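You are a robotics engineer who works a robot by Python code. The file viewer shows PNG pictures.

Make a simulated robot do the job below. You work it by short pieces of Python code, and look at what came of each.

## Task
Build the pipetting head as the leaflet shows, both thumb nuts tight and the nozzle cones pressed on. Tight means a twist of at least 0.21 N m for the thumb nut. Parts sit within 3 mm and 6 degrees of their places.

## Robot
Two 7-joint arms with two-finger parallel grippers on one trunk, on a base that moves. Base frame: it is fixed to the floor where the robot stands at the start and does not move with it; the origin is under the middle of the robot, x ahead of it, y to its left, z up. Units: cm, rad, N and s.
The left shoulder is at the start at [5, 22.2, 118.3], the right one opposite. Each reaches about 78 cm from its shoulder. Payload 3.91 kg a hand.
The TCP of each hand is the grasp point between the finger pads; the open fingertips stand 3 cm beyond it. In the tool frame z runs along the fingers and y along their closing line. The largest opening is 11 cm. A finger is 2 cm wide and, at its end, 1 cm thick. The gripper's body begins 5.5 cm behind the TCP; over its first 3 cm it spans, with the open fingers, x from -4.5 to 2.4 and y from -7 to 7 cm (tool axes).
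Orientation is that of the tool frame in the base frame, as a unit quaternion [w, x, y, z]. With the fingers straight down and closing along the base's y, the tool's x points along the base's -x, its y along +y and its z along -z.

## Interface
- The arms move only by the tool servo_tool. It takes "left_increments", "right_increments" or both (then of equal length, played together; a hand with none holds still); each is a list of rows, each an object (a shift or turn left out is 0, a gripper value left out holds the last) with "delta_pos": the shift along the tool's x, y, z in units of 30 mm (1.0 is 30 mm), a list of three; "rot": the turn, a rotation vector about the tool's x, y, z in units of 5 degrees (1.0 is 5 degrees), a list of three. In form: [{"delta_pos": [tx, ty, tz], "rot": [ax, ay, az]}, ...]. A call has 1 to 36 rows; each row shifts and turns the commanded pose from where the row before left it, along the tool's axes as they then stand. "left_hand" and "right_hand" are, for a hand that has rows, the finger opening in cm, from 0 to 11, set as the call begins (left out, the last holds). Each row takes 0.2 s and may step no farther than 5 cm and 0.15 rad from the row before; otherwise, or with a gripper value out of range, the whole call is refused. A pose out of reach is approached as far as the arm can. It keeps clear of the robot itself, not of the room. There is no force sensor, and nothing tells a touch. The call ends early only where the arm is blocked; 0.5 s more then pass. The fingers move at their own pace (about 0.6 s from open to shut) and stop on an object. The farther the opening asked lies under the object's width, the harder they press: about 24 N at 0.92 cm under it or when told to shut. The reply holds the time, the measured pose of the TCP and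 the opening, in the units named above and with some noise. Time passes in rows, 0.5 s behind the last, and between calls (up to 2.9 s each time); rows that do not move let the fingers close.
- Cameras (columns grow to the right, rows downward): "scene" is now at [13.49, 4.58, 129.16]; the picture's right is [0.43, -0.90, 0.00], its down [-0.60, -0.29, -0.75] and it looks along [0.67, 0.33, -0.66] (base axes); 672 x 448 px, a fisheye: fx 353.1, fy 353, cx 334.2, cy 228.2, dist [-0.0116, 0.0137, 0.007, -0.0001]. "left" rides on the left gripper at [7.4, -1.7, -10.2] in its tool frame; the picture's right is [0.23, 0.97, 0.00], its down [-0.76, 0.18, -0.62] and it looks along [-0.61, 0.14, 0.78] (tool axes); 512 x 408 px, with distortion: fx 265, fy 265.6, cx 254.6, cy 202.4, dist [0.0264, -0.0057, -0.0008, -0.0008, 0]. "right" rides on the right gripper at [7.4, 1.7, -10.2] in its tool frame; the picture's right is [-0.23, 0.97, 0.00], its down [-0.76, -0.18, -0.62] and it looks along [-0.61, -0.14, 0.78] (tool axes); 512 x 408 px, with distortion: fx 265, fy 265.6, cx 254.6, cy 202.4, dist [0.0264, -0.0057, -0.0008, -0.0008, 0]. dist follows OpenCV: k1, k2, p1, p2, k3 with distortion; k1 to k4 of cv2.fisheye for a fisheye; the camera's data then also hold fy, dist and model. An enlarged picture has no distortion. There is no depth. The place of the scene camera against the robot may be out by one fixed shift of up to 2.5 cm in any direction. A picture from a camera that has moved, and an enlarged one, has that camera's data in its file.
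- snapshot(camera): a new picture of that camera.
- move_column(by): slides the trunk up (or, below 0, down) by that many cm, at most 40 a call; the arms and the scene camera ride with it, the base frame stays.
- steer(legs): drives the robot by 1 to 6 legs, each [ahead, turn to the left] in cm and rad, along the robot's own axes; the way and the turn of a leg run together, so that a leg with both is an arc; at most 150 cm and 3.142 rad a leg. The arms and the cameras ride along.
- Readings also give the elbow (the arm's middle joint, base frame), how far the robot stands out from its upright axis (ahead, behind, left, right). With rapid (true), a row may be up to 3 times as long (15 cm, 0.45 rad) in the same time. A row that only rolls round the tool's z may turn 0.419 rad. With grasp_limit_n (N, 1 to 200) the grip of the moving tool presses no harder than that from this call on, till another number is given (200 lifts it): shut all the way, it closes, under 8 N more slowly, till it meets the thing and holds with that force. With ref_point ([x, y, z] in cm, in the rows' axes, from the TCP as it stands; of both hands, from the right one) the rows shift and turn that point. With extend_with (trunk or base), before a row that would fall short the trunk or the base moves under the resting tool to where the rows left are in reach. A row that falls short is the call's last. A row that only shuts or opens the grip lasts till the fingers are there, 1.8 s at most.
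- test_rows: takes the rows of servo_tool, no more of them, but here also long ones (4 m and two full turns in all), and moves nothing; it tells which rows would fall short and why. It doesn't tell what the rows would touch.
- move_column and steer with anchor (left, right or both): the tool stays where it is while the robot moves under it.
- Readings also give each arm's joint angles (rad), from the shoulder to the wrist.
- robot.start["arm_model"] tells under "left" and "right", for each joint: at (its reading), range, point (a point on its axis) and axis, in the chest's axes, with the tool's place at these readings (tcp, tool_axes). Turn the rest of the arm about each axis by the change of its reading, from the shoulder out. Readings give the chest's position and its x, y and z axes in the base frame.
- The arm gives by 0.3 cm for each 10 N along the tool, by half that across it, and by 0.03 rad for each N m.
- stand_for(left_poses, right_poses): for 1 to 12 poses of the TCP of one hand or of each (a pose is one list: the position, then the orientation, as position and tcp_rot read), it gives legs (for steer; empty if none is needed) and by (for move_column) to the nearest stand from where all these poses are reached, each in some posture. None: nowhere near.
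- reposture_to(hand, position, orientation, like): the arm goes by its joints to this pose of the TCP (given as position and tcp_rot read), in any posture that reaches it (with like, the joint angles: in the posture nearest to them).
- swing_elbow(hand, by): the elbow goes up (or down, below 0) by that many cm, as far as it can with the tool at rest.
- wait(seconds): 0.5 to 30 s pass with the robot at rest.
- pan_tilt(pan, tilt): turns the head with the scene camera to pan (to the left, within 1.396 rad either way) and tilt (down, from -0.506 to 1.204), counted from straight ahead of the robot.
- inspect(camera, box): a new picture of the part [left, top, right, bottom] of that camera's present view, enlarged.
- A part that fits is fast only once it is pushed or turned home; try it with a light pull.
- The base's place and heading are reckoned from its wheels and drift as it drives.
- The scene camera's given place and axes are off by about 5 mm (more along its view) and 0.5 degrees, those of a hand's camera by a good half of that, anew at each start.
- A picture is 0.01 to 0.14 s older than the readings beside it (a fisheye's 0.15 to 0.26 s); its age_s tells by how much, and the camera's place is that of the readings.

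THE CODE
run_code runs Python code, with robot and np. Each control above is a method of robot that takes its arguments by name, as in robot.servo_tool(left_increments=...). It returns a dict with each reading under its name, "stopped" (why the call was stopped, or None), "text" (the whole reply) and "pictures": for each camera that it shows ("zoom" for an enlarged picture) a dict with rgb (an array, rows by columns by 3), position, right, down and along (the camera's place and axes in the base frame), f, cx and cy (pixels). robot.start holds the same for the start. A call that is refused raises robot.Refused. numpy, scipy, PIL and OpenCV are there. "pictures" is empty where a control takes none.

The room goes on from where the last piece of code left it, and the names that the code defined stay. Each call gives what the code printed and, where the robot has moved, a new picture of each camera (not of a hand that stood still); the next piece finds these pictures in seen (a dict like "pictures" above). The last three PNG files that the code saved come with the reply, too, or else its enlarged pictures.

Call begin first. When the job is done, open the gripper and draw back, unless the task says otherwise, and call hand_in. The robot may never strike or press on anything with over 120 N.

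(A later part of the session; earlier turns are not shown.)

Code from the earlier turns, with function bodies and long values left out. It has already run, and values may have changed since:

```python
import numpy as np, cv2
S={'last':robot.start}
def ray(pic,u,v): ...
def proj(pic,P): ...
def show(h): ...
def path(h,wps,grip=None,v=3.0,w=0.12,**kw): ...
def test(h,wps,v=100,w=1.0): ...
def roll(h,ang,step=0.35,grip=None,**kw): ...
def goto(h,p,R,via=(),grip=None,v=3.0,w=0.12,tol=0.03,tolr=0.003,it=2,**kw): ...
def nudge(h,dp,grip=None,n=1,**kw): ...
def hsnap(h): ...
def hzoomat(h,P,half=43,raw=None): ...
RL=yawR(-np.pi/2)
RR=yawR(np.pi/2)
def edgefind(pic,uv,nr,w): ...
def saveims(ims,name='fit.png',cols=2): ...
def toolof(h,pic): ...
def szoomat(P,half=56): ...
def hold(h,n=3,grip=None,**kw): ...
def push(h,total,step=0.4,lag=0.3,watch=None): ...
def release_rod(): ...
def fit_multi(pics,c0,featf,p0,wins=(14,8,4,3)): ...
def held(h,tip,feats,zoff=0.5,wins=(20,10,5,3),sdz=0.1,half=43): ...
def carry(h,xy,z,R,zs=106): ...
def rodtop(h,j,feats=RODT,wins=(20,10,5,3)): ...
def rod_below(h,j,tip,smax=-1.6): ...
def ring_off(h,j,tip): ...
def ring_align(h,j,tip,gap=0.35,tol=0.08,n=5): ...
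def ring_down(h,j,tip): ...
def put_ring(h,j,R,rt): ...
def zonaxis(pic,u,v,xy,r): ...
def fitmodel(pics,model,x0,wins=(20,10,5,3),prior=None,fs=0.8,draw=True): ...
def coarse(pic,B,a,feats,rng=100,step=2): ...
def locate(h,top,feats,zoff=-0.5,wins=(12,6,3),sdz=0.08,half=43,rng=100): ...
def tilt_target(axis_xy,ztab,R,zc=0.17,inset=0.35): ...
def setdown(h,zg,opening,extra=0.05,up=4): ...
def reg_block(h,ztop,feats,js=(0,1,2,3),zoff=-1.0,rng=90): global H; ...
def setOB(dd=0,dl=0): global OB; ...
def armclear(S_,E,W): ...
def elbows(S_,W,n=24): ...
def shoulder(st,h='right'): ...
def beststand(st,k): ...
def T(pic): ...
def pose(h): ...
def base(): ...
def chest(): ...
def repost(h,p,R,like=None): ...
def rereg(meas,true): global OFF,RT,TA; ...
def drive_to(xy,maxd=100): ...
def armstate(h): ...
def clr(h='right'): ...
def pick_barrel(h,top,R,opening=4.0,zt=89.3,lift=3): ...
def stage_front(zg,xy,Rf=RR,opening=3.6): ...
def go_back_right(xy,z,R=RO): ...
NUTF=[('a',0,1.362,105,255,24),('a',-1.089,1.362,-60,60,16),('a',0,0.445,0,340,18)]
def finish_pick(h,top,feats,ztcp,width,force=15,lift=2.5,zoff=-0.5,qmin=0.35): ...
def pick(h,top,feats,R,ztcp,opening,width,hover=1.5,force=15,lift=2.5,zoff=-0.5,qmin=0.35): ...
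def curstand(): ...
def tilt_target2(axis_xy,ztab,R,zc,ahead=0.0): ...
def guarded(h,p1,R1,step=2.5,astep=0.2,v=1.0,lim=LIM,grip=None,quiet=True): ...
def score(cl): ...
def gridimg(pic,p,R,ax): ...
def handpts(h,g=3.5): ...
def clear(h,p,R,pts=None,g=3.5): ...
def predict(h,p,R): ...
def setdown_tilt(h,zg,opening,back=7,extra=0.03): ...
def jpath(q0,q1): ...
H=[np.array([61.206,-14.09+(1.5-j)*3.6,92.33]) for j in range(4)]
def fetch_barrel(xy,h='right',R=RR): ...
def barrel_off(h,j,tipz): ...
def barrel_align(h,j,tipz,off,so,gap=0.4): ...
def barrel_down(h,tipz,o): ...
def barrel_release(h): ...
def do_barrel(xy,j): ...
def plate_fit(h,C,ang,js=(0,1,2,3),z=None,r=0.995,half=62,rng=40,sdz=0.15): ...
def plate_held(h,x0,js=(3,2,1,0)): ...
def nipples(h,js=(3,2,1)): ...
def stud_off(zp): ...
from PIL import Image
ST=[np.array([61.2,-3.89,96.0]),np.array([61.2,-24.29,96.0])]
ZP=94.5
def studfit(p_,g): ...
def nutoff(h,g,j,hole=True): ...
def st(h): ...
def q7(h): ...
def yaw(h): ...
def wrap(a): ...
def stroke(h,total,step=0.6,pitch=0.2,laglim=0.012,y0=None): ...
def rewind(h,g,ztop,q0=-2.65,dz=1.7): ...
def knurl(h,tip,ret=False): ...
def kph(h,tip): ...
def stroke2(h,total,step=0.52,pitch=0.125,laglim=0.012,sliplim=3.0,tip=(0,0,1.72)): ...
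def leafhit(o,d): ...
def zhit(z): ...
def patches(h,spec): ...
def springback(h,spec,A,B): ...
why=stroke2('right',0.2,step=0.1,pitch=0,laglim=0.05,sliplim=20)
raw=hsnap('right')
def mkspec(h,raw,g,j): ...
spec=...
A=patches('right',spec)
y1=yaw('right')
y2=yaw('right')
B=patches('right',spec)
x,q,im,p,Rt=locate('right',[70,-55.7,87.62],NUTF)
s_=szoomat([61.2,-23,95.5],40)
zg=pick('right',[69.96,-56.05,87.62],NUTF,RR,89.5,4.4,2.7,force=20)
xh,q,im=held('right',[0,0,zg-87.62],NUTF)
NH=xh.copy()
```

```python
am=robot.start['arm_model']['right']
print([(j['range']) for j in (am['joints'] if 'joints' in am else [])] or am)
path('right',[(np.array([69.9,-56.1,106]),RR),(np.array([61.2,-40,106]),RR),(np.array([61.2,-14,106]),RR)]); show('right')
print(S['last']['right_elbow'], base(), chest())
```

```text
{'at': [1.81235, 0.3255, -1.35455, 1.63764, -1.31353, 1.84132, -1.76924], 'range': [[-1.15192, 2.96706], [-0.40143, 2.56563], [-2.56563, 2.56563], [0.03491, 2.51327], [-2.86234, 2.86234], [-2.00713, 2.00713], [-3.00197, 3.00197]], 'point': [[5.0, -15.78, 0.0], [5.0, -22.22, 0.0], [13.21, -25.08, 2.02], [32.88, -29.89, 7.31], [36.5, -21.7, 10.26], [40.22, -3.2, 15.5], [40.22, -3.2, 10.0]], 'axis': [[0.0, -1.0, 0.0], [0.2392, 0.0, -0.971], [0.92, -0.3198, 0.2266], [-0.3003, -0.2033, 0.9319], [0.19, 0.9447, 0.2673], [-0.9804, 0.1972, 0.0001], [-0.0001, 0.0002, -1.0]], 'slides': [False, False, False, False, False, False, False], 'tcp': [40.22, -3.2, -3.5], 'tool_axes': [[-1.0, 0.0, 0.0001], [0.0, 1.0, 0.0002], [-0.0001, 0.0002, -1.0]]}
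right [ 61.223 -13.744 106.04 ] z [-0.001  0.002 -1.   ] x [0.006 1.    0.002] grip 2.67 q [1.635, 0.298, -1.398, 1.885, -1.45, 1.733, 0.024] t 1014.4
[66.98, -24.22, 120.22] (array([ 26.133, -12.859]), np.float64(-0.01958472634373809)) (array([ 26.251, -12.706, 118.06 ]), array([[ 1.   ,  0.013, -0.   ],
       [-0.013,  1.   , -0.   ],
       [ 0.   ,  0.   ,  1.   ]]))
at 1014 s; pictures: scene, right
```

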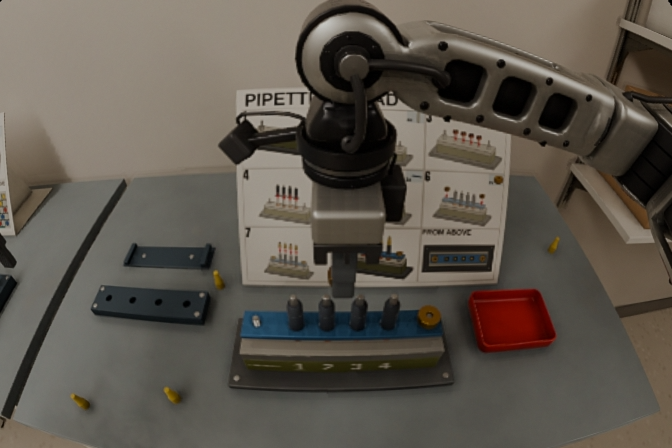

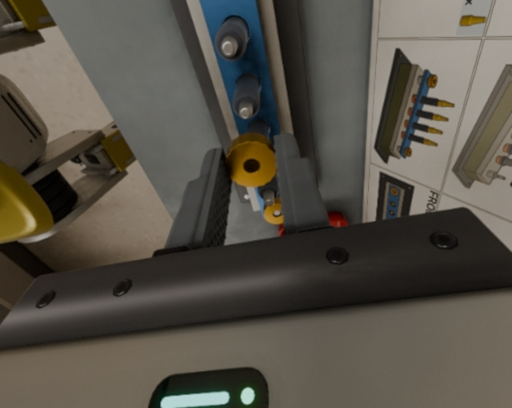

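```python
pics=[]
for P_ in [(61.2,-7.5,105.2),(61.2,-5.5,104.0)]:
    goto('right',P_,RR,v=1.5,it=0); show('right')
    pics.append(hzoomat('right',ST[0]+[0,0,-0.7],43))
ims=[]; offs=[]
for p_ in pics:
    x,q,y,q2,a,b=studfit(p_,ST[0]); print(x,q,y,q2,'stud-hole',x-y[:2]); ims+=[a,b]; offs.append(x-y[:2])
saveims(ims)
```

```text
right [ 61.087  -7.626 105.41 ] z [ 0.  0. -1.] x [-0.004  1.     0.   ] grip 2.67 q [1.635, 0.093, -1.429, 1.721, -1.484, 1.707, 0.052] t 1015.9
right [ 61.327  -5.539 103.81 ] z [-0.003  0.    -1.   ] x [-0.004  1.     0.   ] grip 2.67 q [1.616, 0.026, -1.459, 1.656, -1.515, 1.679, 0.049] t 1016.8
[61.124 -4.009] 0.7608695652173914 [61.151 -3.87   0.432] 0.8333333333333334 stud-hole [-0.027 -0.139]
[61.147 -4.104] 0.7608695652173914 [61.241 -3.949  0.421] 0.6666666666666666 stud-hole [-0.093 -0.155]
at 1017 s; pictures: scene, right, fit.png
```

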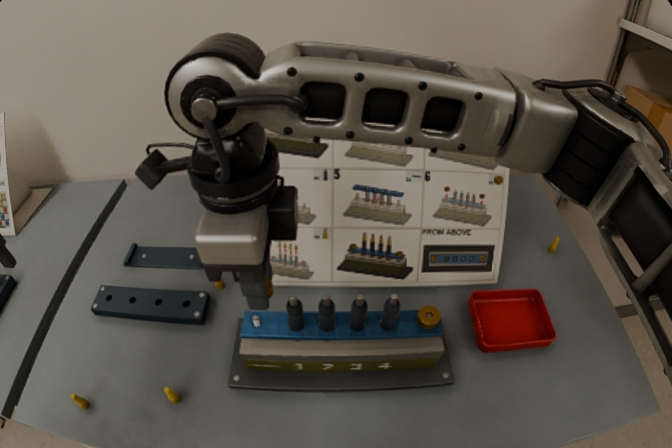

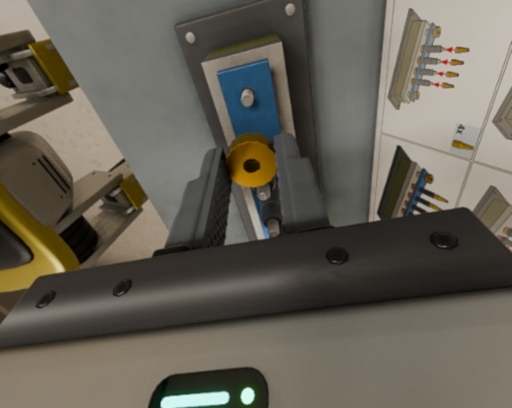

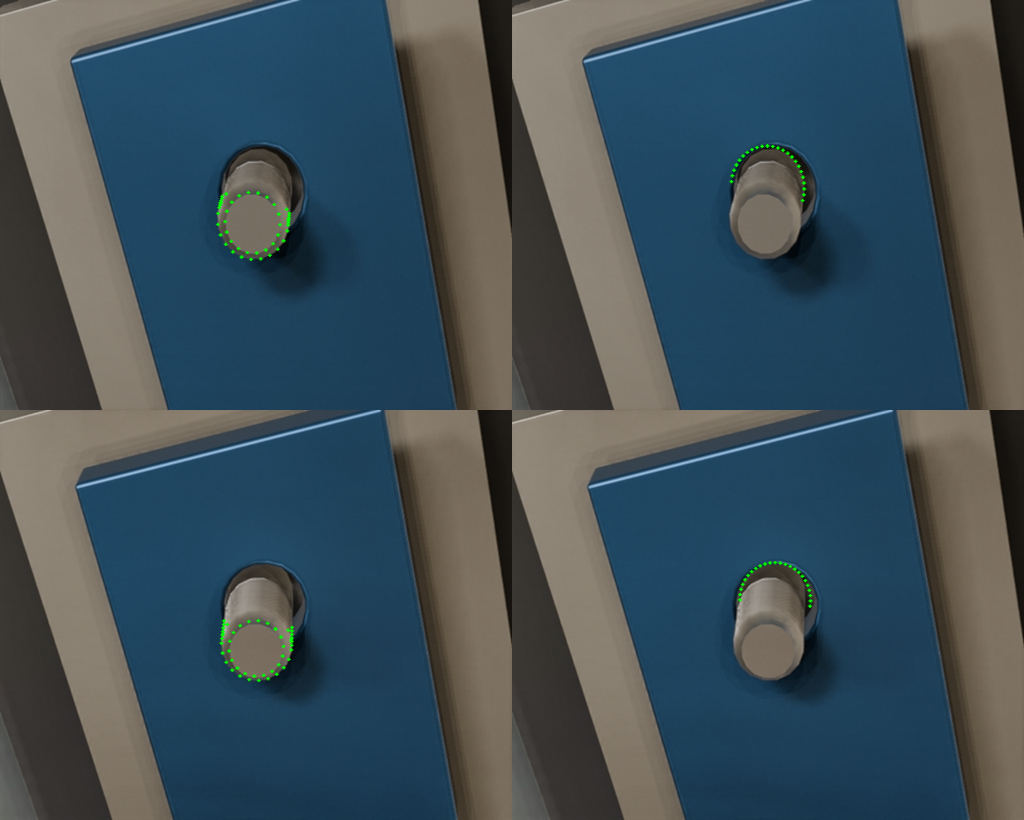

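```python
def linefit(pic,P0,P1,nrm,w=12,n=20):
    """offset along nrm of the straight edge P0-P1"""
    P0=np.array(P0,float);P1=np.array(P1,float);nrm=np.array(nrm,float); off=0
    for ww in (w,4):
        P=P0+np.linspace(0,1,n)[:,None]*(P1-P0)+off*nrm; uv=proj(pic,P); t=uv[-1]-uv[0]; t/=np.linalg.norm(t); nr=np.tile([t[1],-t[0]],(n,1))
        E,ok=edgefind(pic,uv,nr,ww); J=((proj(pic,P+0.01*nrm)-uv)*nr).sum(1)/0.01
        dd=(((E-uv)*nr).sum(1)/J)[ok]; off+=np.median(dd)
    return off,np.std(dd),proj(pic,P0+np.linspace(0,1,n)[:,None]*(P1-P0)+off*nrm)
def onz2(p_,u,v,z):
    o,d=ray(p_,u,v); return o+d*(z-o[2])/d[2]
print(onz2(pics[0],72,61,ZP),onz2(pics[1],76,77,ZP),onz2(pics[0],383,-22,ZP),onz2(pics[1],383,0,ZP))
def plateend(pic,c,w=14):
    """c: guess of the near left top corner"""
    a,sa,u1=linefit(pic,[c[0]+0.3,c[1],ZP],[c[0]+2.8,c[1],ZP],[0,1,0],w)
    b,sb,u2=linefit(pic,[c[0],c[1]-0.3,ZP],[c[0],c[1]-2.0,ZP],[1,0,0],w)
    im=pic['rgb'].copy()
    for u,v in np.r_[u1,u2]: cv2.circle(im,(int(u*16),int(v*16)),18,(0,255,0),-1,cv2.LINE_AA,4)
    return np.array([c[0]+b,c[1]+a]),(round(sb,3),round(sa,3)),im
ims=[]; SO=[]
for p_,uv in zip(pics,[(72,61),(76,77)]):
    c,s,im=plateend(p_,onz2(p_,*uv,ZP)[:2]); x=studfit(p_,ST[0])[0]; print(c,s,'stud-corner',x-c); SO.append(x-c); ims.append(im)
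SO=np.mean(SO,0); CG=c.copy()
goto('right',[61.14,-4.0,103],RR,v=1.0,it=0); goto('right',[61.14,-4.0,100.5],RR,v=1.0,it=0); show('right')
def nutoff2(h):
    z_=hzoomat(h,[CG[0]+1.6,CG[1]-0.8,ZP],43); c,s,im=plateend(z_,CG,25); p,R=toolof(h,z_); nb=p+R@(NH+[0,0,1.6])
    e=nb[:2]-(c+SO); print('corner',c,s,'nut bottom',nb,'nut-stud',e); return e,im
e,im=nutoff2('right'); saveims(ims+[im])
```

```text
[59.45  -2.165 94.5  ] [59.46  -2.267 94.5  ] [63.044 -2.205 94.5  ] [63.03  -2.284 94.5  ]
[59.414 -2.155] (np.float64(0.002), np.float64(0.009)) stud-corner [ 1.709 -1.854]
[59.441 -2.251] (np.float64(0.001), np.float64(0.002)) stud-corner [ 1.706 -1.853]
right [ 61.181  -3.911 100.56 ] z [ 0.   -0.01 -1.  ] x [-0.004  1.    -0.01 ] grip 2.67 q [1.567, -0.028, -1.518, 1.606, -1.569, 1.632, 0.047] t 1018.6
corner [59.425 -2.212] (np.float64(0.001), np.float64(0.001)) nut bottom [61.181 -3.892 97.042] nut-stud [0.049 0.174]
at 1019 s; pictures: scene, right, fit.png
```

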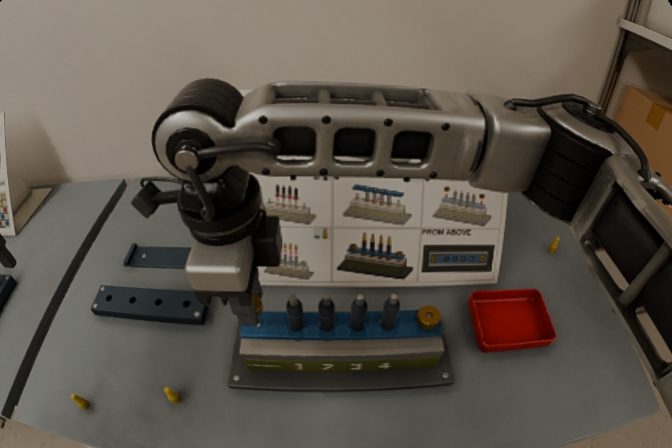

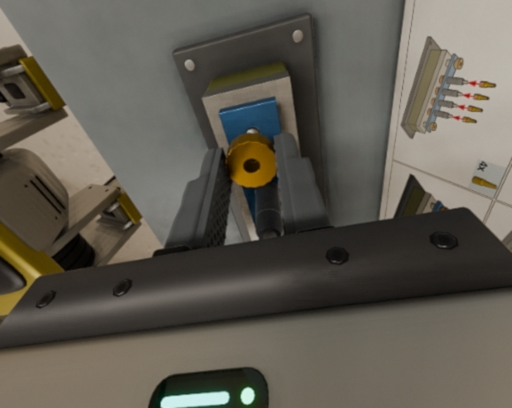

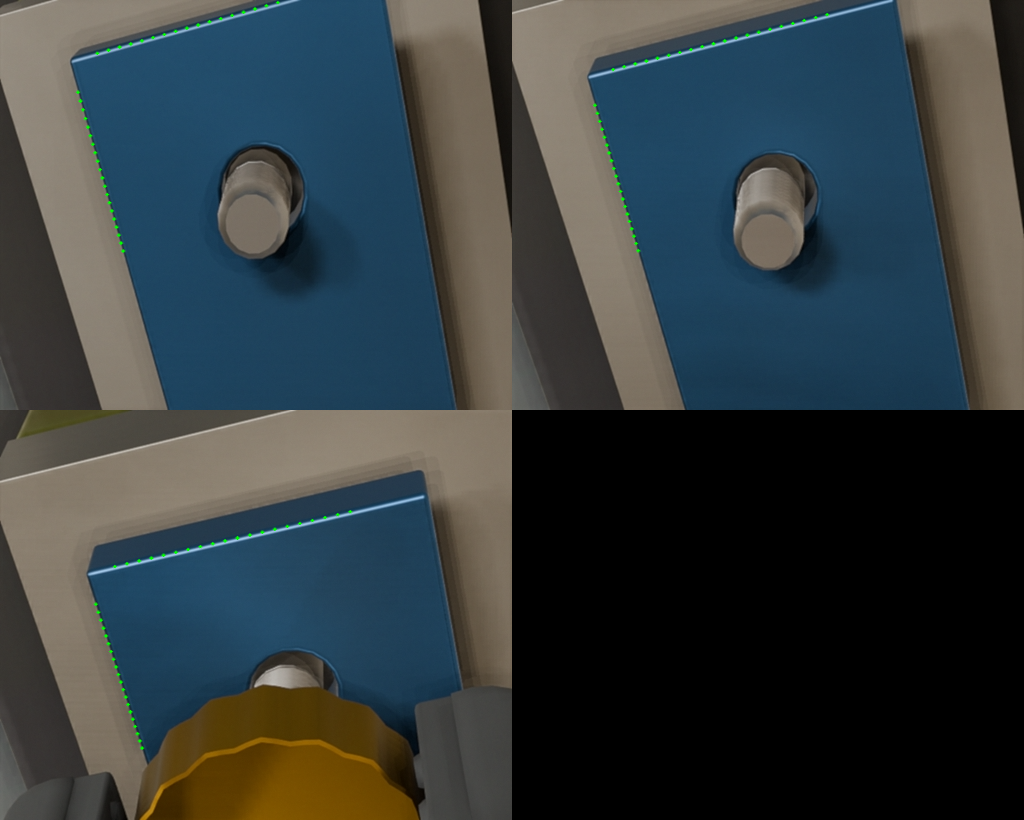

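```python
nudge('right',[-0.05,-0.16,-1.05],n=3); show('right')
e,im=nutoff2('right')
if np.linalg.norm(e)>0.05:
    nudge('right',[-e[0],-e[1],0],n=2); show('right'); e,im=nutoff2('right')
saveims([im])
```

```text
right [61.141 -4.118 99.53 ] z [-0.003 -0.01  -1.   ] x [-0.004  1.    -0.01 ] grip 2.67 q [1.552, -0.023, -1.536, 1.614, -1.585, 1.616, 0.049] t 1019.7
corner [59.429 -2.174] (np.float64(0.004), np.float64(0.001)) nut bottom [61.047 -4.037 95.899] nut-stud [-0.09 -0.01]
right [61.286 -4.192 99.45 ] z [-0.003 -0.01  -1.   ] x [-0.002  1.    -0.01 ] grip 2.67 q [1.552, -0.021, -1.536, 1.613, -1.587, 1.614, 0.045] t 1020.3
corner [59.459 -2.147] (np.float64(0.001), np.float64(0.0)) nut bottom [61.263 -4.019 96.023] nut-stud [ 0.096 -0.018]
at 1020 s; pictures: scene, right, fit.png
```

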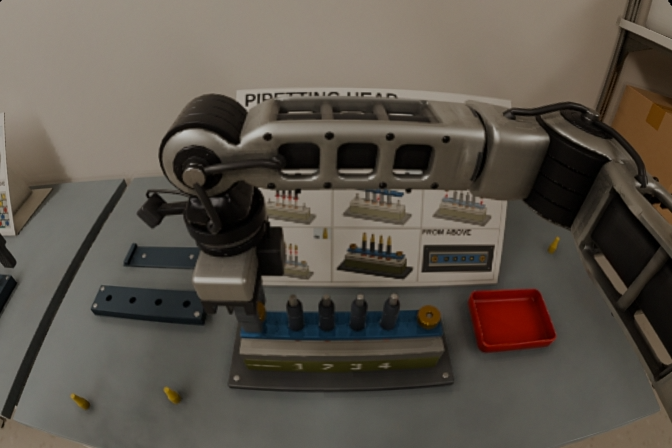

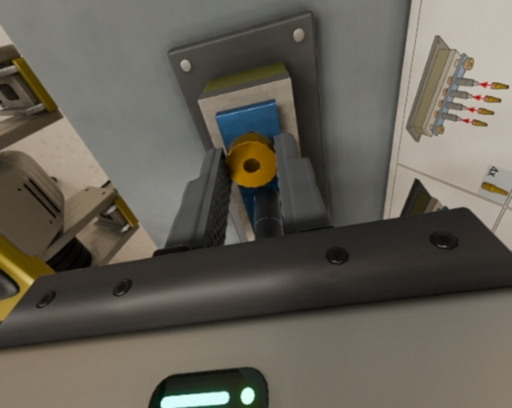

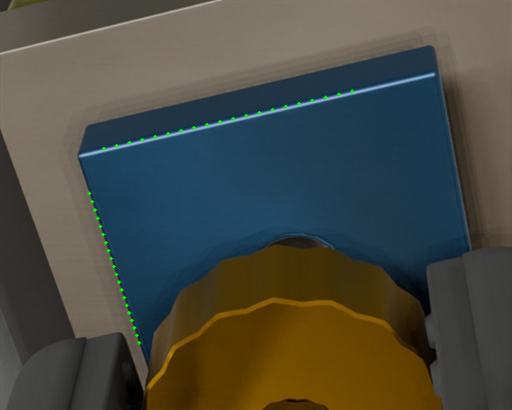

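```python
nudge('right',[-0.06,0.01,0],n=2); e,im=nutoff2('right')
if np.linalg.norm(e)>0.08:
    nudge('right',[-e[0]*0.6,-e[1]*0.6,0],n=2); e,im=nutoff2('right')
assert np.linalg.norm(e)<0.1
p=push('right',1.4,step=0.2,lag=0.18); show('right')
xh,q,im=held('right',NH,NUTF); print(xh,q); saveims([im])
```

```text
corner [59.414 -2.101] (np.float64(0.002), np.float64(0.001)) nut bottom [61.072 -3.998 95.89 ] nut-stud [-0.049 -0.043]
0.2 [61.283 -4.098 99.27 ] lag -0.01 2.67 
0.4 [61.259 -3.966 99.22 ] lag 0.14 2.67 
0.6 [61.142 -4.223 98.88 ] lag -0.0 2.67 
0.8 [61.226 -4.008 98.82 ] lag 0.14 2.67 
1.0 [61.169 -4.095 98.56 ] lag 0.08 2.67 
1.2 [61.169 -4.095 98.56 ] lag 0.28 2.67 
right [61.169 -4.095 98.56 ] z [-0.001 -0.008 -1.   ] x [-0.003  1.    -0.008] grip 2.67 q [1.536, -0.021, -1.552, 1.613, -1.602, 1.599, 0.047] t 1024.7
[ 0.023 -0.013  1.883] 0.5
at 1025 s; pictures: scene, right, fit.png
```

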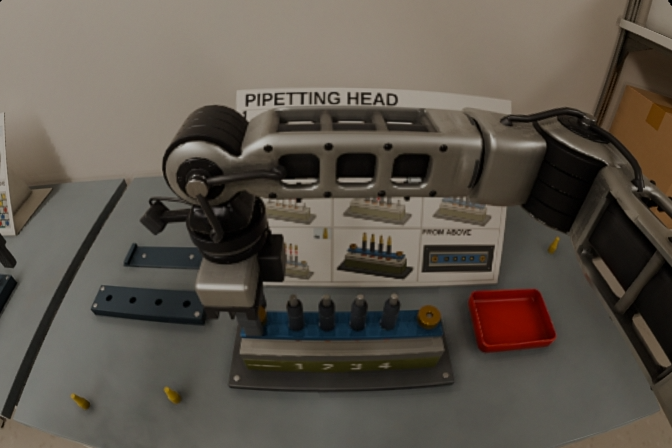

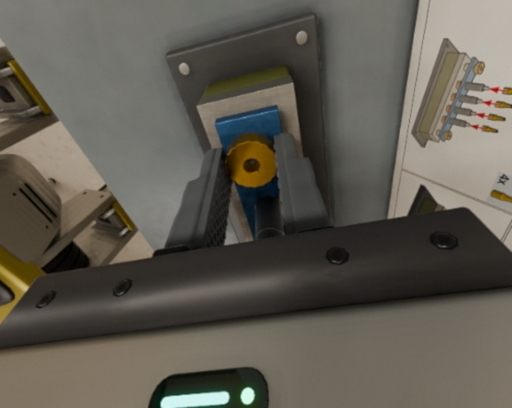

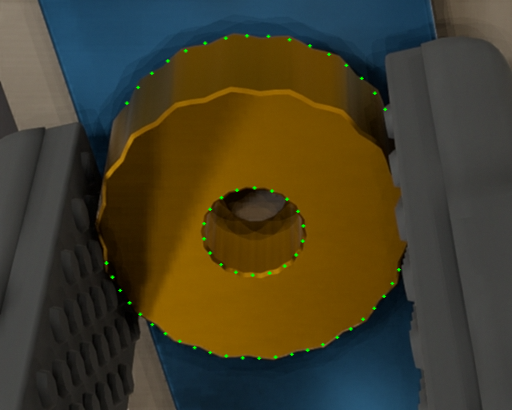

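```python
G0=[61.16,-4.06]
tot=0
c,lg=stroke('right',2.6,step=0.65,pitch=0.125,laglim=0.015); tot+=c
xh,q,im0=held('right',NH,NUTF); print(xh,q)
x,im=rewind('right',G0,96.6)
hold('right',6,grip=0,grasp_limit_n=20); show('right')
why=stroke2('right',5.3,step=1.06,laglim=0.015); print(why); tot+=5.3
```

```text
0.65 [61.147 -4.099 98.55 ] lag 0.0052 grip 2.67 q7 0.693
1.3 [61.185 -4.006 98.41 ] lag 0.0036 grip 2.67 q7 1.344
1.95 [61.196 -3.968 98.4  ] lag -0.0022 grip 2.67 q7 1.995
2.6 [61.166 -4.032 98.5  ] lag 0.0052 grip 2.67 q7 2.642
[ 0.008 -0.02   1.913] 0.5344827586206896
nut [61.235 -3.842 96.686] 0.55 in tool [-0.082  0.013  1.667]
right [61.202 -4.053 98.37 ] z [-0.003 -0.008 -1.   ] x [-0.425 -0.905  0.008] grip 2.67 q [1.56, -0.021, -1.583, 1.614, -1.58, 1.567, -2.651] t 1036.3
phase 9.5 8.7 [-0.094  0.001  1.692]
1.06 [61.094 -4.032 98.29 ] lag 0.0 grip 2.66 q7 -1.59 slip -3.2 amp 6.1 [-0.133 -0.013  1.698]
slip
at 1038 s; pictures: scene, right, fit.png
```

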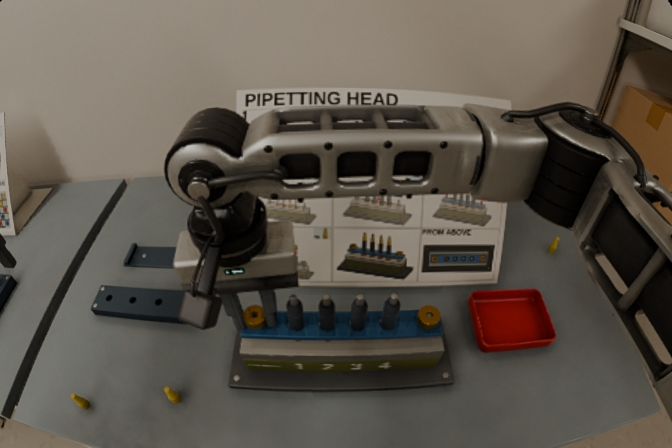

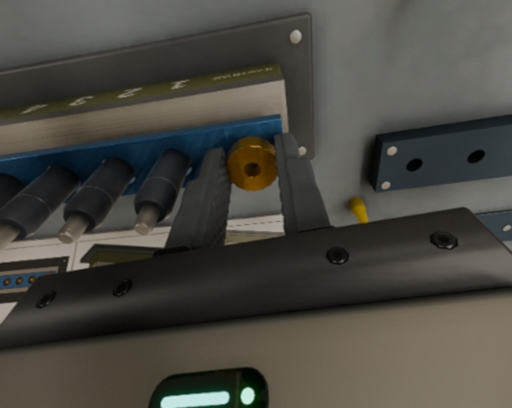

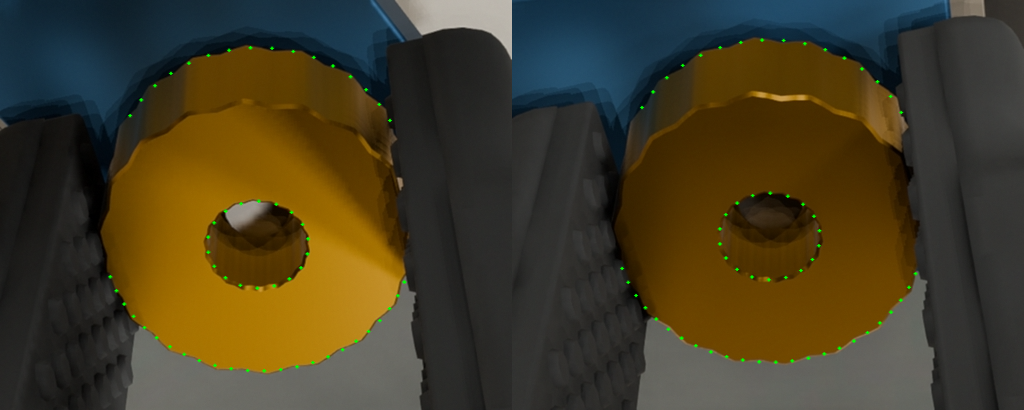

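```python
tot=2.6+1.06
why=stroke2('right',4.16,step=0.52,laglim=0.015,sliplim=4.5); print(why)
```

```text
phase 6.3 6.2 [-0.137 -0.016  1.704]
0.52 [61.108 -3.984 98.28 ] lag -0.0041 grip 2.66 q7 -1.068 slip 0.3 amp 6.4 [-0.132 -0.023  1.7  ]
1.04 [61.189 -3.955 98.21 ] lag -0.0032 grip 2.66 q7 -0.546 slip 0.5 amp 7.3 [-0.108 -0.017  1.643]
1.56 [61.226 -3.935 98.2  ] lag -0.0061 grip 2.66 q7 -0.023 slip -0.3 amp 9.5 [-0.094  0.008  1.614]
2.08 [61.182 -3.839 98.21 ] lag -0.0016 grip 2.66 q7 0.492 slip 0.0 amp 8.4 [-0.111 -0.011  1.659]
2.6 [61.217 -3.859 98.2  ] lag -0.0017 grip 2.66 q7 1.009 slip -0.2 amp 8.9 [-0.115 -0.02   1.682]
3.12 [61.336 -4.093 98.2  ] lag 0.0008 grip 2.66 q7 1.531 slip 0.0 amp 9.5 [-0.108 -0.016  1.681]
3.64 [61.315 -4.128 98.19 ] lag -0.0037 grip 2.66 q7 2.054 slip 0.3 amp 10.0 [-0.122 -0.013  1.683]
4.16 [61.179 -4.025 98.13 ] lag -0.0039 grip 2.66 q7 2.574 slip -0.4 amp 9.1 [-0.118 -0.007  1.678]
None
at 1047 s; pictures: scene, right, fit.png
```

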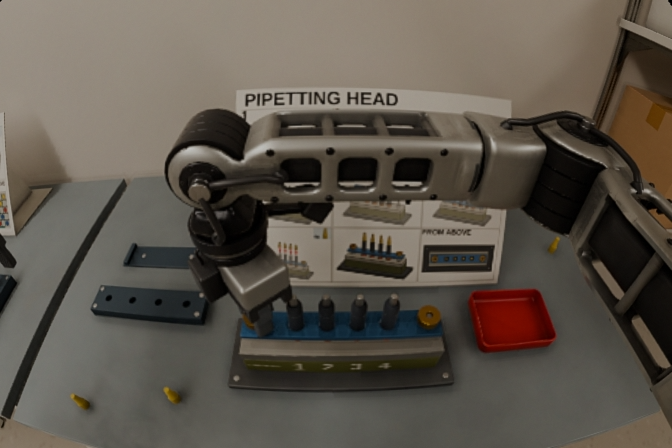

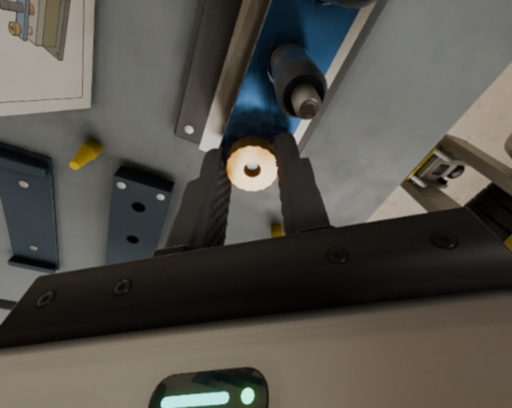

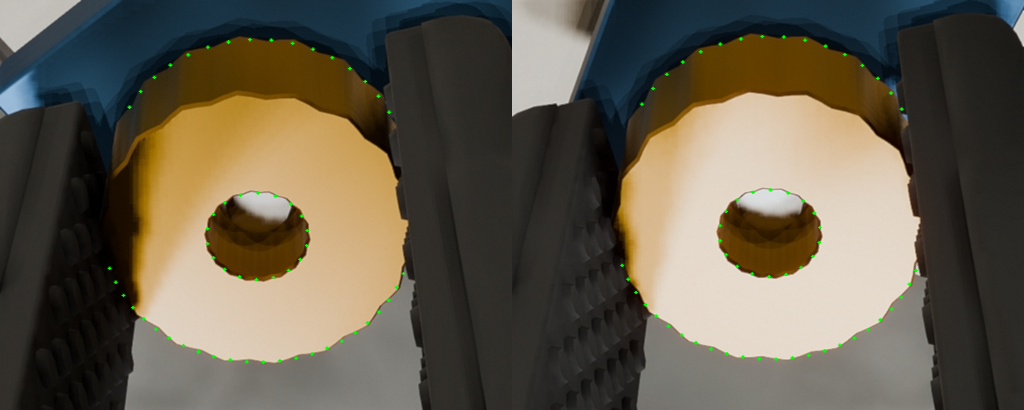

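```python
tot=7.82
def rewind(h,g,ztop,q0=-2.65,dz=1.72):
    hold(h,3,grip=3.6)
    roll(h,q0-q7(h),step=0.35)
    for i in range(3):
        x,q,im,p,Rt=locate(h,[g[0],g[1],ztop],NUTF,rng=30,sdz=0.15); e=Rt.T@(x-p); print('nut',x,round(q,2),'in tool',e)
        assert q>0.3 and np.linalg.norm(e[:2])<0.3
        dp=x-p+[0,0,dz]; dp[:2]*=0.7
        if i==2 or (np.linalg.norm(e[:2])<0.06 and abs(dp[2])<0.1): break
        nudge(h,dp,n=2)
    return x,im
zt=96.5
for k in range(3):
    x,im=rewind('right',[61.2,-4.0],zt)
    hold('right',6,grip=0,grasp_limit_n=20); show('right')
    why=stroke2('right',5.2,step=0.87,laglim=0.015,sliplim=4.5); print(why); zt-=0.1
    if why: break
    tot+=5.2
print(tot)
```

```text
nut [61.159 -3.826 96.475] 0.53 in tool [-0.113  0.017  1.733]
nut [61.077 -3.731 96.661] 0.5 in tool [-0.15  -0.017  1.789]
nut [61.261 -3.894 96.629] 0.52 in tool [0.008 0.056 1.653]
right [61.163 -4.115 98.1  ] z [-0.004 -0.006 -1.   ] x [-0.419 -0.908  0.007] grip 2.66 q [1.56, -0.023, -1.588, 1.613, -1.58, 1.562, -2.656] t 1054.5
phase 6.2 7.6 [-0.052 -0.013  1.685]
0.87 [61.173 -4.117 98.08 ] lag -0.002 grip 2.66 q7 -1.789 slip 0.2 amp 7.7 [-0.047 -0.02   1.685]
1.74 [61.179 -4.13  98.06 ] lag -0.0025 grip 2.66 q7 -0.92 slip -1.5 amp 5.6 [-0.042 -0.011  1.671]
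2.61 [61.26 -4.07 98.13] lag -0.0033 grip 2.66 q7 -0.051 slip 1.1 amp 10.1 [-0.038 -0.011  1.656]
3.48 [61.26 -4.07 98.12] lag 0.0 grip 2.66 q7 0.819 slip -0.1 amp 9.2 [-0.039 -0.002  1.672]
4.35 [61.26 -4.07 98.11] lag -0.0022 grip 2.66 q7 1.688 slip -0.7 amp 9.0 [-0.037  0.002  1.651]
5.2 [61.257 -4.08  98.1  ] lag -0.0013 grip 2.66 q7 2.539 slip 0.0 amp 9.0 [-0.02   0.001  1.63 ]
None
nut [61.181 -3.746 96.437] 0.48 in tool [0.069 0.05  1.807]
nut [61.118 -3.919 96.363] 0.55 in tool [ 0.05  -0.015  1.748]
right [61.23  -3.957 98.16 ] z [-0.005 -0.002 -1.   ] x [-0.428 -0.904  0.005] grip 2.65 q [1.56, -0.023, -1.585, 1.609, -1.578, 1.562, -2.651] t 1073.5
phase 3.0 8.5 [0.062 0.003 1.746]
0.87 [61.314 -4.097 98.12 ] lag -0.0022 grip 2.65 q7 -1.78 slip -0.5 amp 7.5 [0.061 0.003 1.749]
1.74 [61.219 -3.995 98.17 ] lag -0.0087 grip 2.65 q7 -0.902 slip -0.2 amp 8.5 [ 0.044 -0.022  1.764]
2.61 [61.169 -4.023 98.15 ] lag -0.006 grip 2.65 q7 -0.035 slip 0.9 amp 9.1 [ 0.045 -0.005  1.752]
3.48 [61.147 -4.026 98.09 ] lag -0.0017 grip 2.65 q7 0.831 slip -0.1 amp 9.7 [0.049 0.009 1.744]
4.35 [61.123 -3.967 98.08 ] lag -0.0024 grip 2.65 q7 1.703 slip -0.3 amp 9.9 [0.045 0.003 1.741]
5.2 [61.189 -3.955 98.11 ] lag 0.0023 grip 2.65 q7 2.548 slip 0.7 amp 9.7 [ 0.035 -0.01   1.766]
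None
nut [61.264 -3.959 96.3  ] 0.53 in tool [-0.006  0.008  1.806]
right [61.252 -3.849 98.22 ] z [-0.004 -0.006 -1.   ] x [-0.431 -0.903  0.007] grip 2.65 q [1.567, -0.023, -1.583, 1.613, -1.573, 1.566, -2.648] t 1090.1
phase 1.2 6.6 [0.016 0.005 1.778]
0.87 [61.268 -3.864 98.2  ] lag -0.0038 grip 2.65 q7 -1.772 slip 0.6 amp 8.1 [0.001 0.004 1.804]
1.74 [61.265 -3.874 98.18 ] lag -0.0059 grip 2.65 q7 -0.902 slip -0.7 amp 8.1 [-0.013 -0.019  1.815]
2.61 [61.263 -3.883 98.16 ] lag 0.004 grip 2.65 q7 -0.04 slip 1.2 amp 9.1 [0.007 0.005 1.758]
3.48 [61.155 -4.071 98.01 ] lag 0.0012 grip 2.65 q7 0.829 slip -0.4 amp 7.1 [0.006 0.006 1.767]
4.35 [61.136 -4.065 97.99 ] lag 0.0024 grip 2.65 q7 1.705 slip 0.7 amp 10.7 [-0.014  0.007  1.805]
5.2 [61.155 -4.071 97.98 ] lag -0.0056 grip 2.65 q7 2.557 slip 0.2 amp 9.8 [-0.021 -0.005  1.819]
None
23.419999999999998
at 1101 s; pictures: scene, fit.png
```

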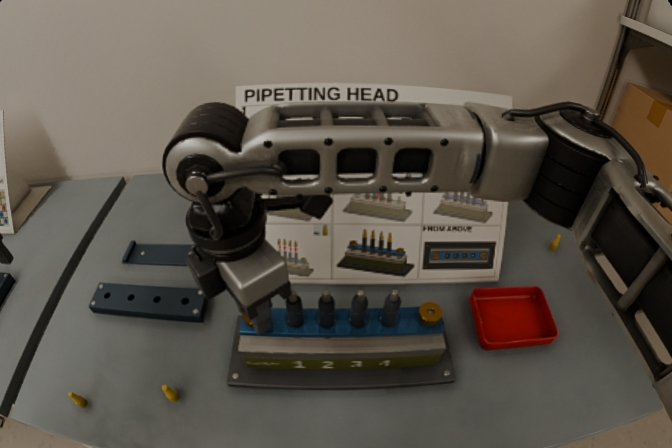

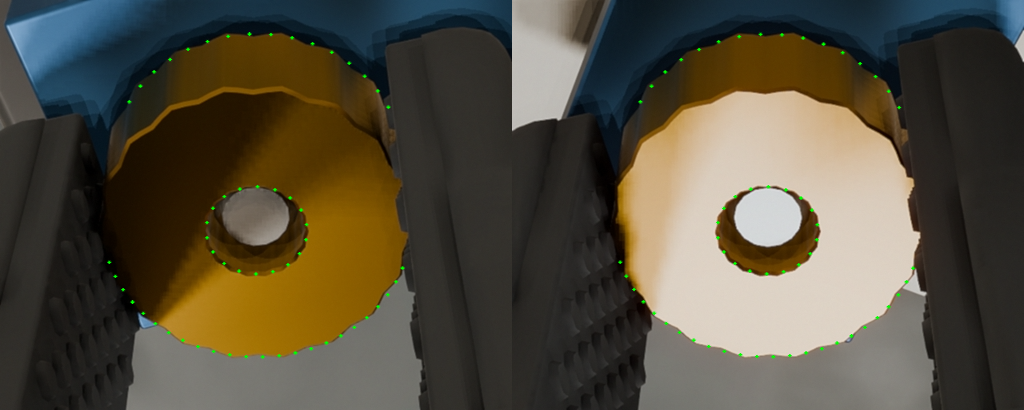

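```python
x,im=rewind('right',[61.2,-4.0],96.2)
hold('right',6,grip=0,grasp_limit_n=20); show('right')
why=stroke2('right',4.16,step=0.2,laglim=0.015,sliplim=3.5); print(why)
```

```text
nut [61.085 -3.898 96.17 ] 0.52 in tool [-0.053 -0.028  1.9  ]
nut [61.251 -3.951 96.23 ] 0.45 in tool [-0.004 -0.021  1.707]
right [61.418 -3.992 97.83 ] z [ 0.001 -0.008 -1.   ] x [-0.433 -0.901  0.007] grip 2.67 q [1.567, -0.024, -1.58, 1.613, -1.574, 1.571, -2.641] t 1107.5
phase 0.6 8.1 [-0.011 -0.002  1.699]
0.2 [61.431 -3.985 97.83 ] lag 0.0043 grip 2.67 q7 -2.449 slip -0.6 amp 9.5 [-0.005  0.     1.691]
0.4 [61.437 -3.997 97.82 ] lag 0.0055 grip 2.67 q7 -2.248 slip 0.7 amp 8.8 [-0.009  0.003  1.701]
0.6 [61.437 -3.997 97.82 ] lag 0.0024 grip 2.67 q7 -2.047 slip 0.1 amp 9.1 [-0.011  0.002  1.705]
0.8 [61.447 -4.    97.82 ] lag 0.0018 grip 2.67 q7 -1.848 slip 0.7 amp 9.0 [-0.014  0.     1.71 ]
1.0 [61.444 -4.01  97.81 ] lag 0.0014 grip 2.67 q7 -1.648 slip -1.1 amp 8.1 [-0.021 -0.015  1.724]
1.2 [61.451 -4.022 97.81 ] lag 0.007 grip 2.67 q7 -1.45 slip -0.1 amp 8.9 [-0.024 -0.018  1.729]
1.4 [61.451 -4.022 97.81 ] lag 0.0066 grip 2.67 q7 -1.251 slip 0.1 amp 9.5 [-0.016 -0.02   1.715]
1.6 [61.451 -4.022 97.8  ] lag 0.0063 grip 2.67 q7 -1.052 slip 0.5 amp 9.8 [ 0.007 -0.02   1.675]
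1.8 [61.441 -4.019 97.8  ] lag 0.0064 grip 2.67 q7 -0.848 slip -0.5 amp 9.7 [ 0.014 -0.019  1.664]
2.0 [61.439 -4.029 97.8  ] lag 0.0084 grip 2.67 q7 -0.651 slip 0.2 amp 10.3 [ 0.023 -0.016  1.646]
2.2 [61.439 -4.029 97.8  ] lag 0.0091 grip 2.67 q7 -0.452 slip -0.1 amp 8.6 [0.025 0.012 1.626]
2.4 [61.436 -4.039 97.8  ] lag 0.0141 grip 2.67 q7 -0.257 slip 0.3 amp 9.6 [0.015 0.007 1.638]
2.6 [61.426 -4.036 97.79 ] lag 0.0068 grip 2.67 q7 -0.052 slip 0.1 amp 9.2 [0.007 0.    1.652]
2.8 [61.431 -3.985 97.83 ] lag 0.0096 grip 2.72 q7 0.147 slip -4.9 amp 8.0 [-0.029  0.005  1.683]
slip
at 1118 s; pictures: scene, right, fit.png
```

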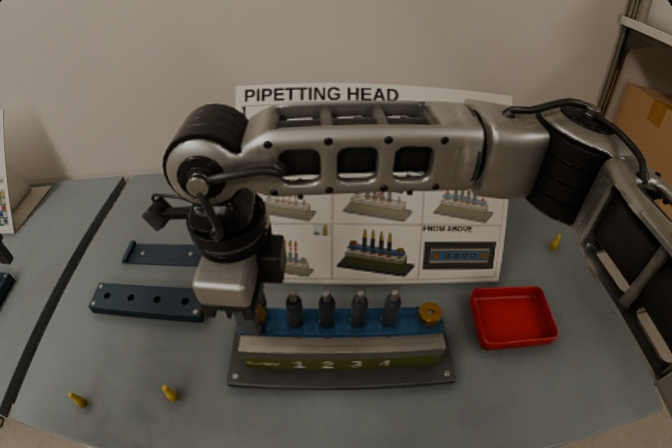

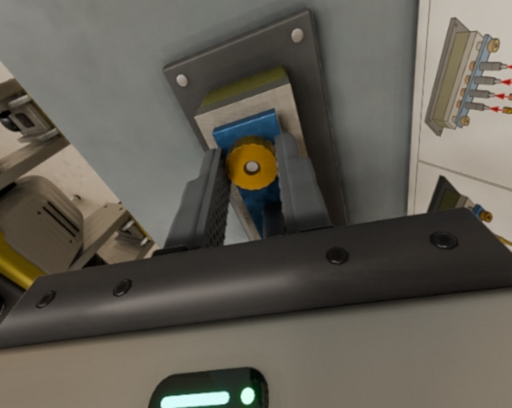

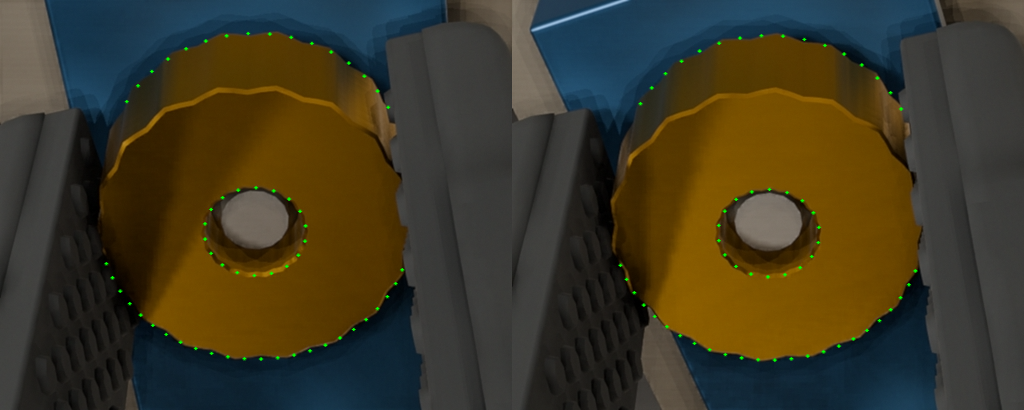

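```python
hold('right',4,grip=0,grasp_limit_n=200); show('right')
why=stroke2('right',0.6,step=0.15,pitch=0,laglim=0.05,sliplim=20); print(why)
raw=hsnap('right'); Image.fromarray(raw['rgb']).resize((1024,816)).save('a.png')
def uvof(raw,P): return tuple(float(x) for x in proj(raw,np.array(P,float)).round())
spec=[(uvof(raw,[61.2,-4.0,96.1]),zhit(96.1),55),(uvof(raw,[59.44,-2.2,94.5]),zhit(94.5),30),(uvof(raw,[56.9,0.3,87.2]),zhit(87.2),150),(uvof(raw,[65.5,0.3,87.2]),zhit(87.2),150),((470,110),leafhit,150),((70,235),zhit(25),110),((35,160),zhit(25),200)]
print([s[0] for s in spec])
A=patches('right',spec); saveims([a['rgb'] for a in A],cols=3)
```

```text
right [61.44  -3.988 97.83 ] z [-0.008 -0.003 -1.   ] x [ 0.099  0.995 -0.004] grip 2.69 q [1.567, -0.021, -1.58, 1.611, -1.566, 1.564, 0.148] t 1118.9
phase -4.0 8.1 [-0.042 -0.005  1.711]
0.15 [61.432 -3.944 97.87 ] lag 0.0055 grip 2.72 q7 0.297 slip -7.1 amp 6.3 [-0.083 -0.001  1.729]
0.3 [61.252 -3.953 97.96 ] lag -0.003 grip 2.65 q7 0.454 slip 9.8 amp 9.6 [ 0.011 -0.008  1.771]
0.45 [61.252 -3.953 97.98 ] lag -0.0008 grip 2.67 q7 0.6 slip -4.3 amp 9.5 [ 0.001 -0.002  1.79 ]
0.6 [61.265 -3.946 97.98 ] lag 0.0072 grip 2.67 q7 0.74 slip -0.3 amp 10.7 [-0.03  -0.006  1.824]
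None
[(254.0, 165.0), (211.0, 156.0), (179.0, 116.0), (240.0, 9.0), (470, 110), (70, 235), (35, 160)]
at 1123 s; pictures: scene, right, a.png, fit.png
```

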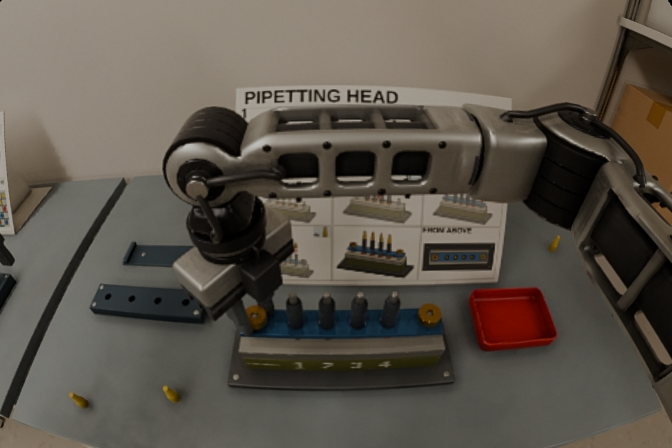

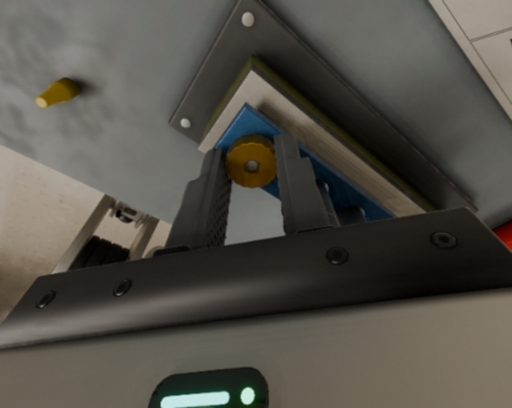

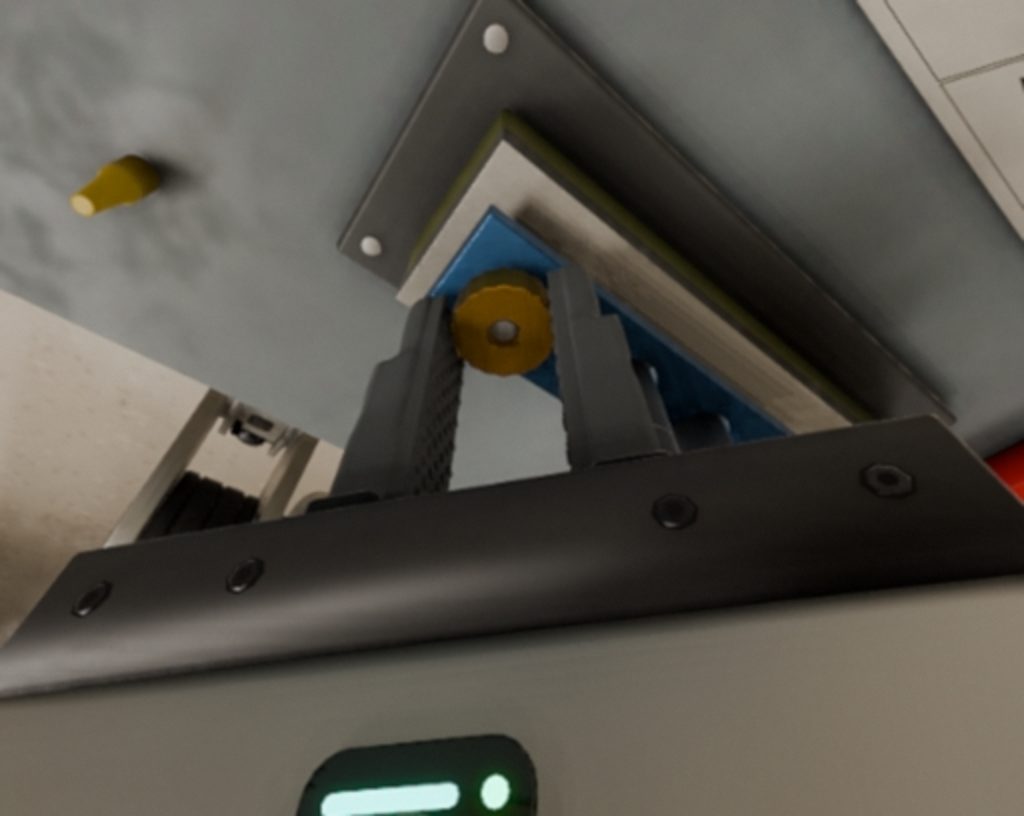

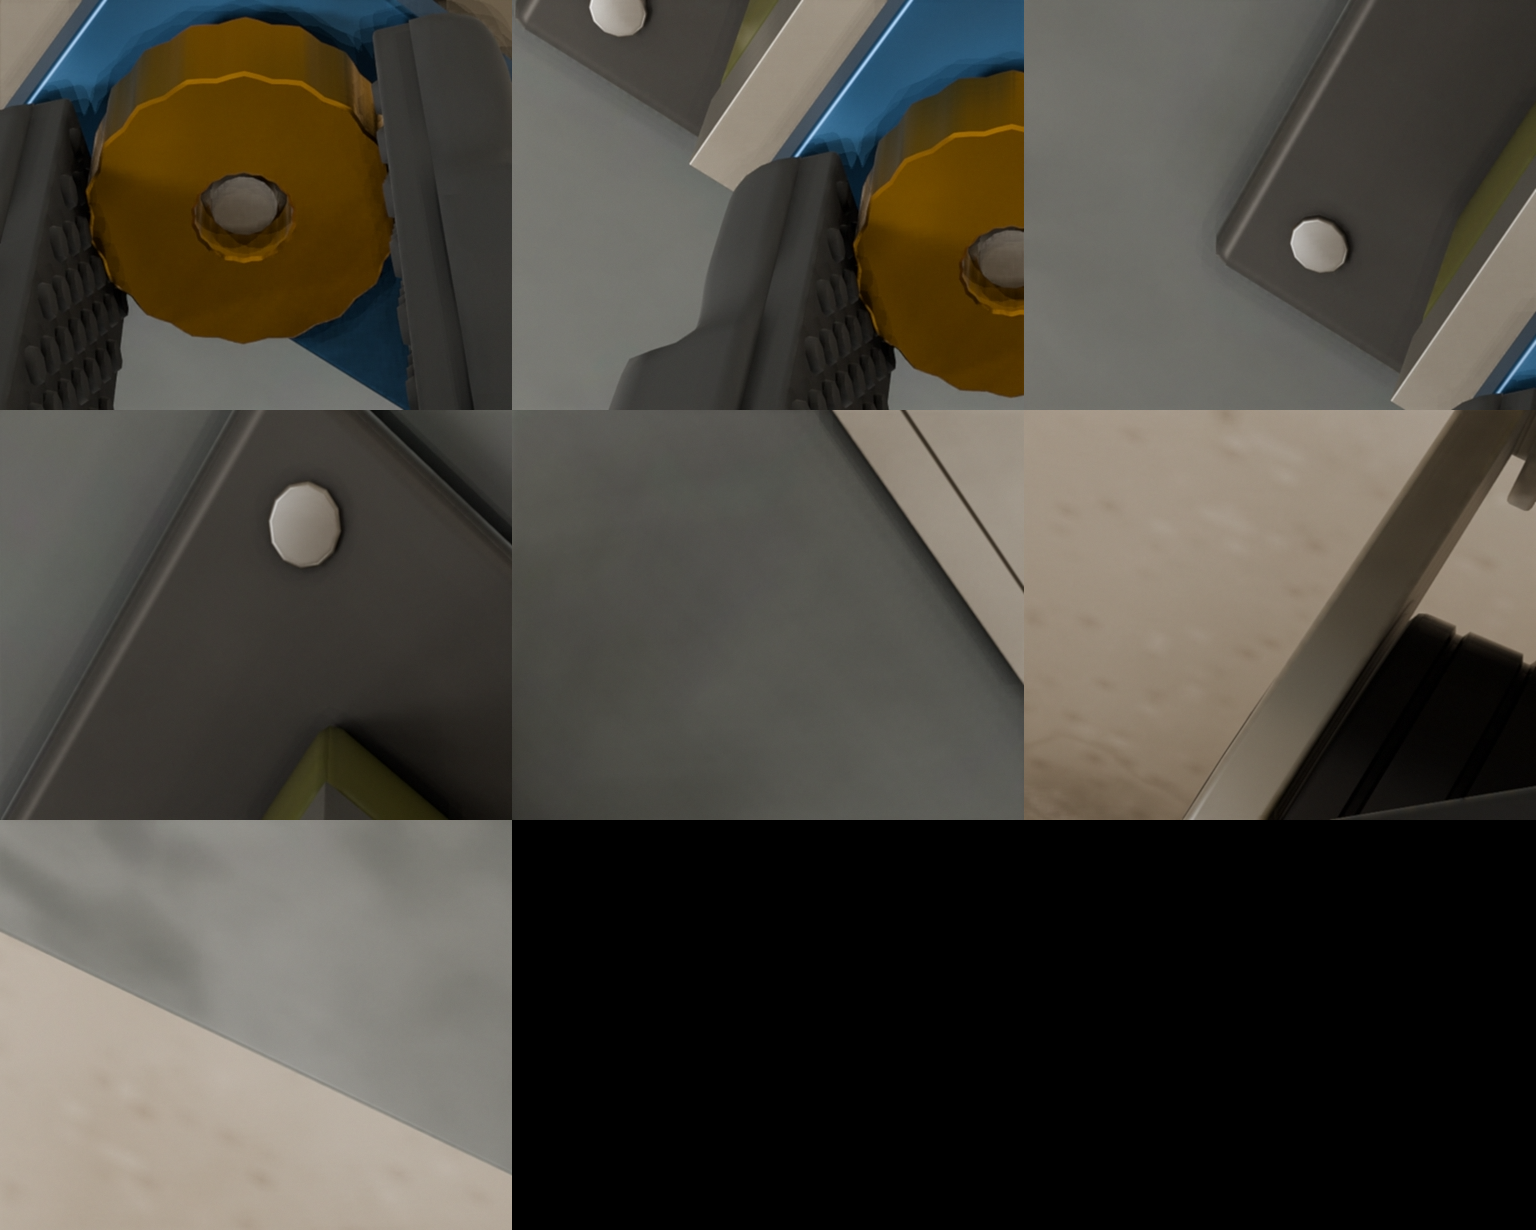

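```python
spec=[((252,165),zhit(96.0),55),((247,104),zhit(94.5),30),((183,122),zhit(87.2),100),((248,34.5),zhit(87.2),140),((43,101),zhit(89.5),60),((469,40),leafhit,150),((125,213),zhit(40),110),((43,215),zhit(0),160)]
A=patches('right',spec); y1=yaw('right'); show('right')
hold('right',4,grip=3.6); show('right'); y2=yaw('right'); print('yaw reading change',y2-y1)
B=patches('right',spec); sb=springback('right',spec,A,B)
saveims([A[0]['rgb'],B[0]['rgb']])
```

```text
right [61.265 -3.946 97.98 ] z [-0.007 -0.004 -1.   ] x [ 0.638  0.77  -0.008] grip 2.67 q [1.553, -0.021, -1.574, 1.609, -1.581, 1.574, 0.74] t 1122.7
right [61.248 -4.108 98.07 ] z [-0.005 -0.006 -1.   ] x [ 0.648  0.761 -0.007] grip 3.55 q [1.553, -0.021, -1.574, 1.606, -1.581, 1.574, 0.749] t 1123.8
yaw reading change 0.01275674776365232
(252, 165) 12 [-7.71  8.56] [0.34 0.26]
(247, 104) 2 [-11.36  10.39] [0.29 0.25]
(183, 122) 6 [-1.94 11.1 ] [0.31 0.34]
(248, 34.5) 12 [-12.96   9.67] [0.18 0.28]
(43, 101) 3 [ 4.24 24.33] [0.36 0.62]
(469, 40) 1 [ -6.24 -10.86] [0. 0.]
(125, 213) 12 [13.24  9.65] [0.92 1.13]
(43, 215) 12 [11.83 -7.76] [41.24 26.9 ]
move [ 0.113 -0.003  0.003] rot [-0.001 -0.    -0.012] rms 0.51 twist N m 0.41
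at 1124 s; pictures: scene, right, fit.png
```

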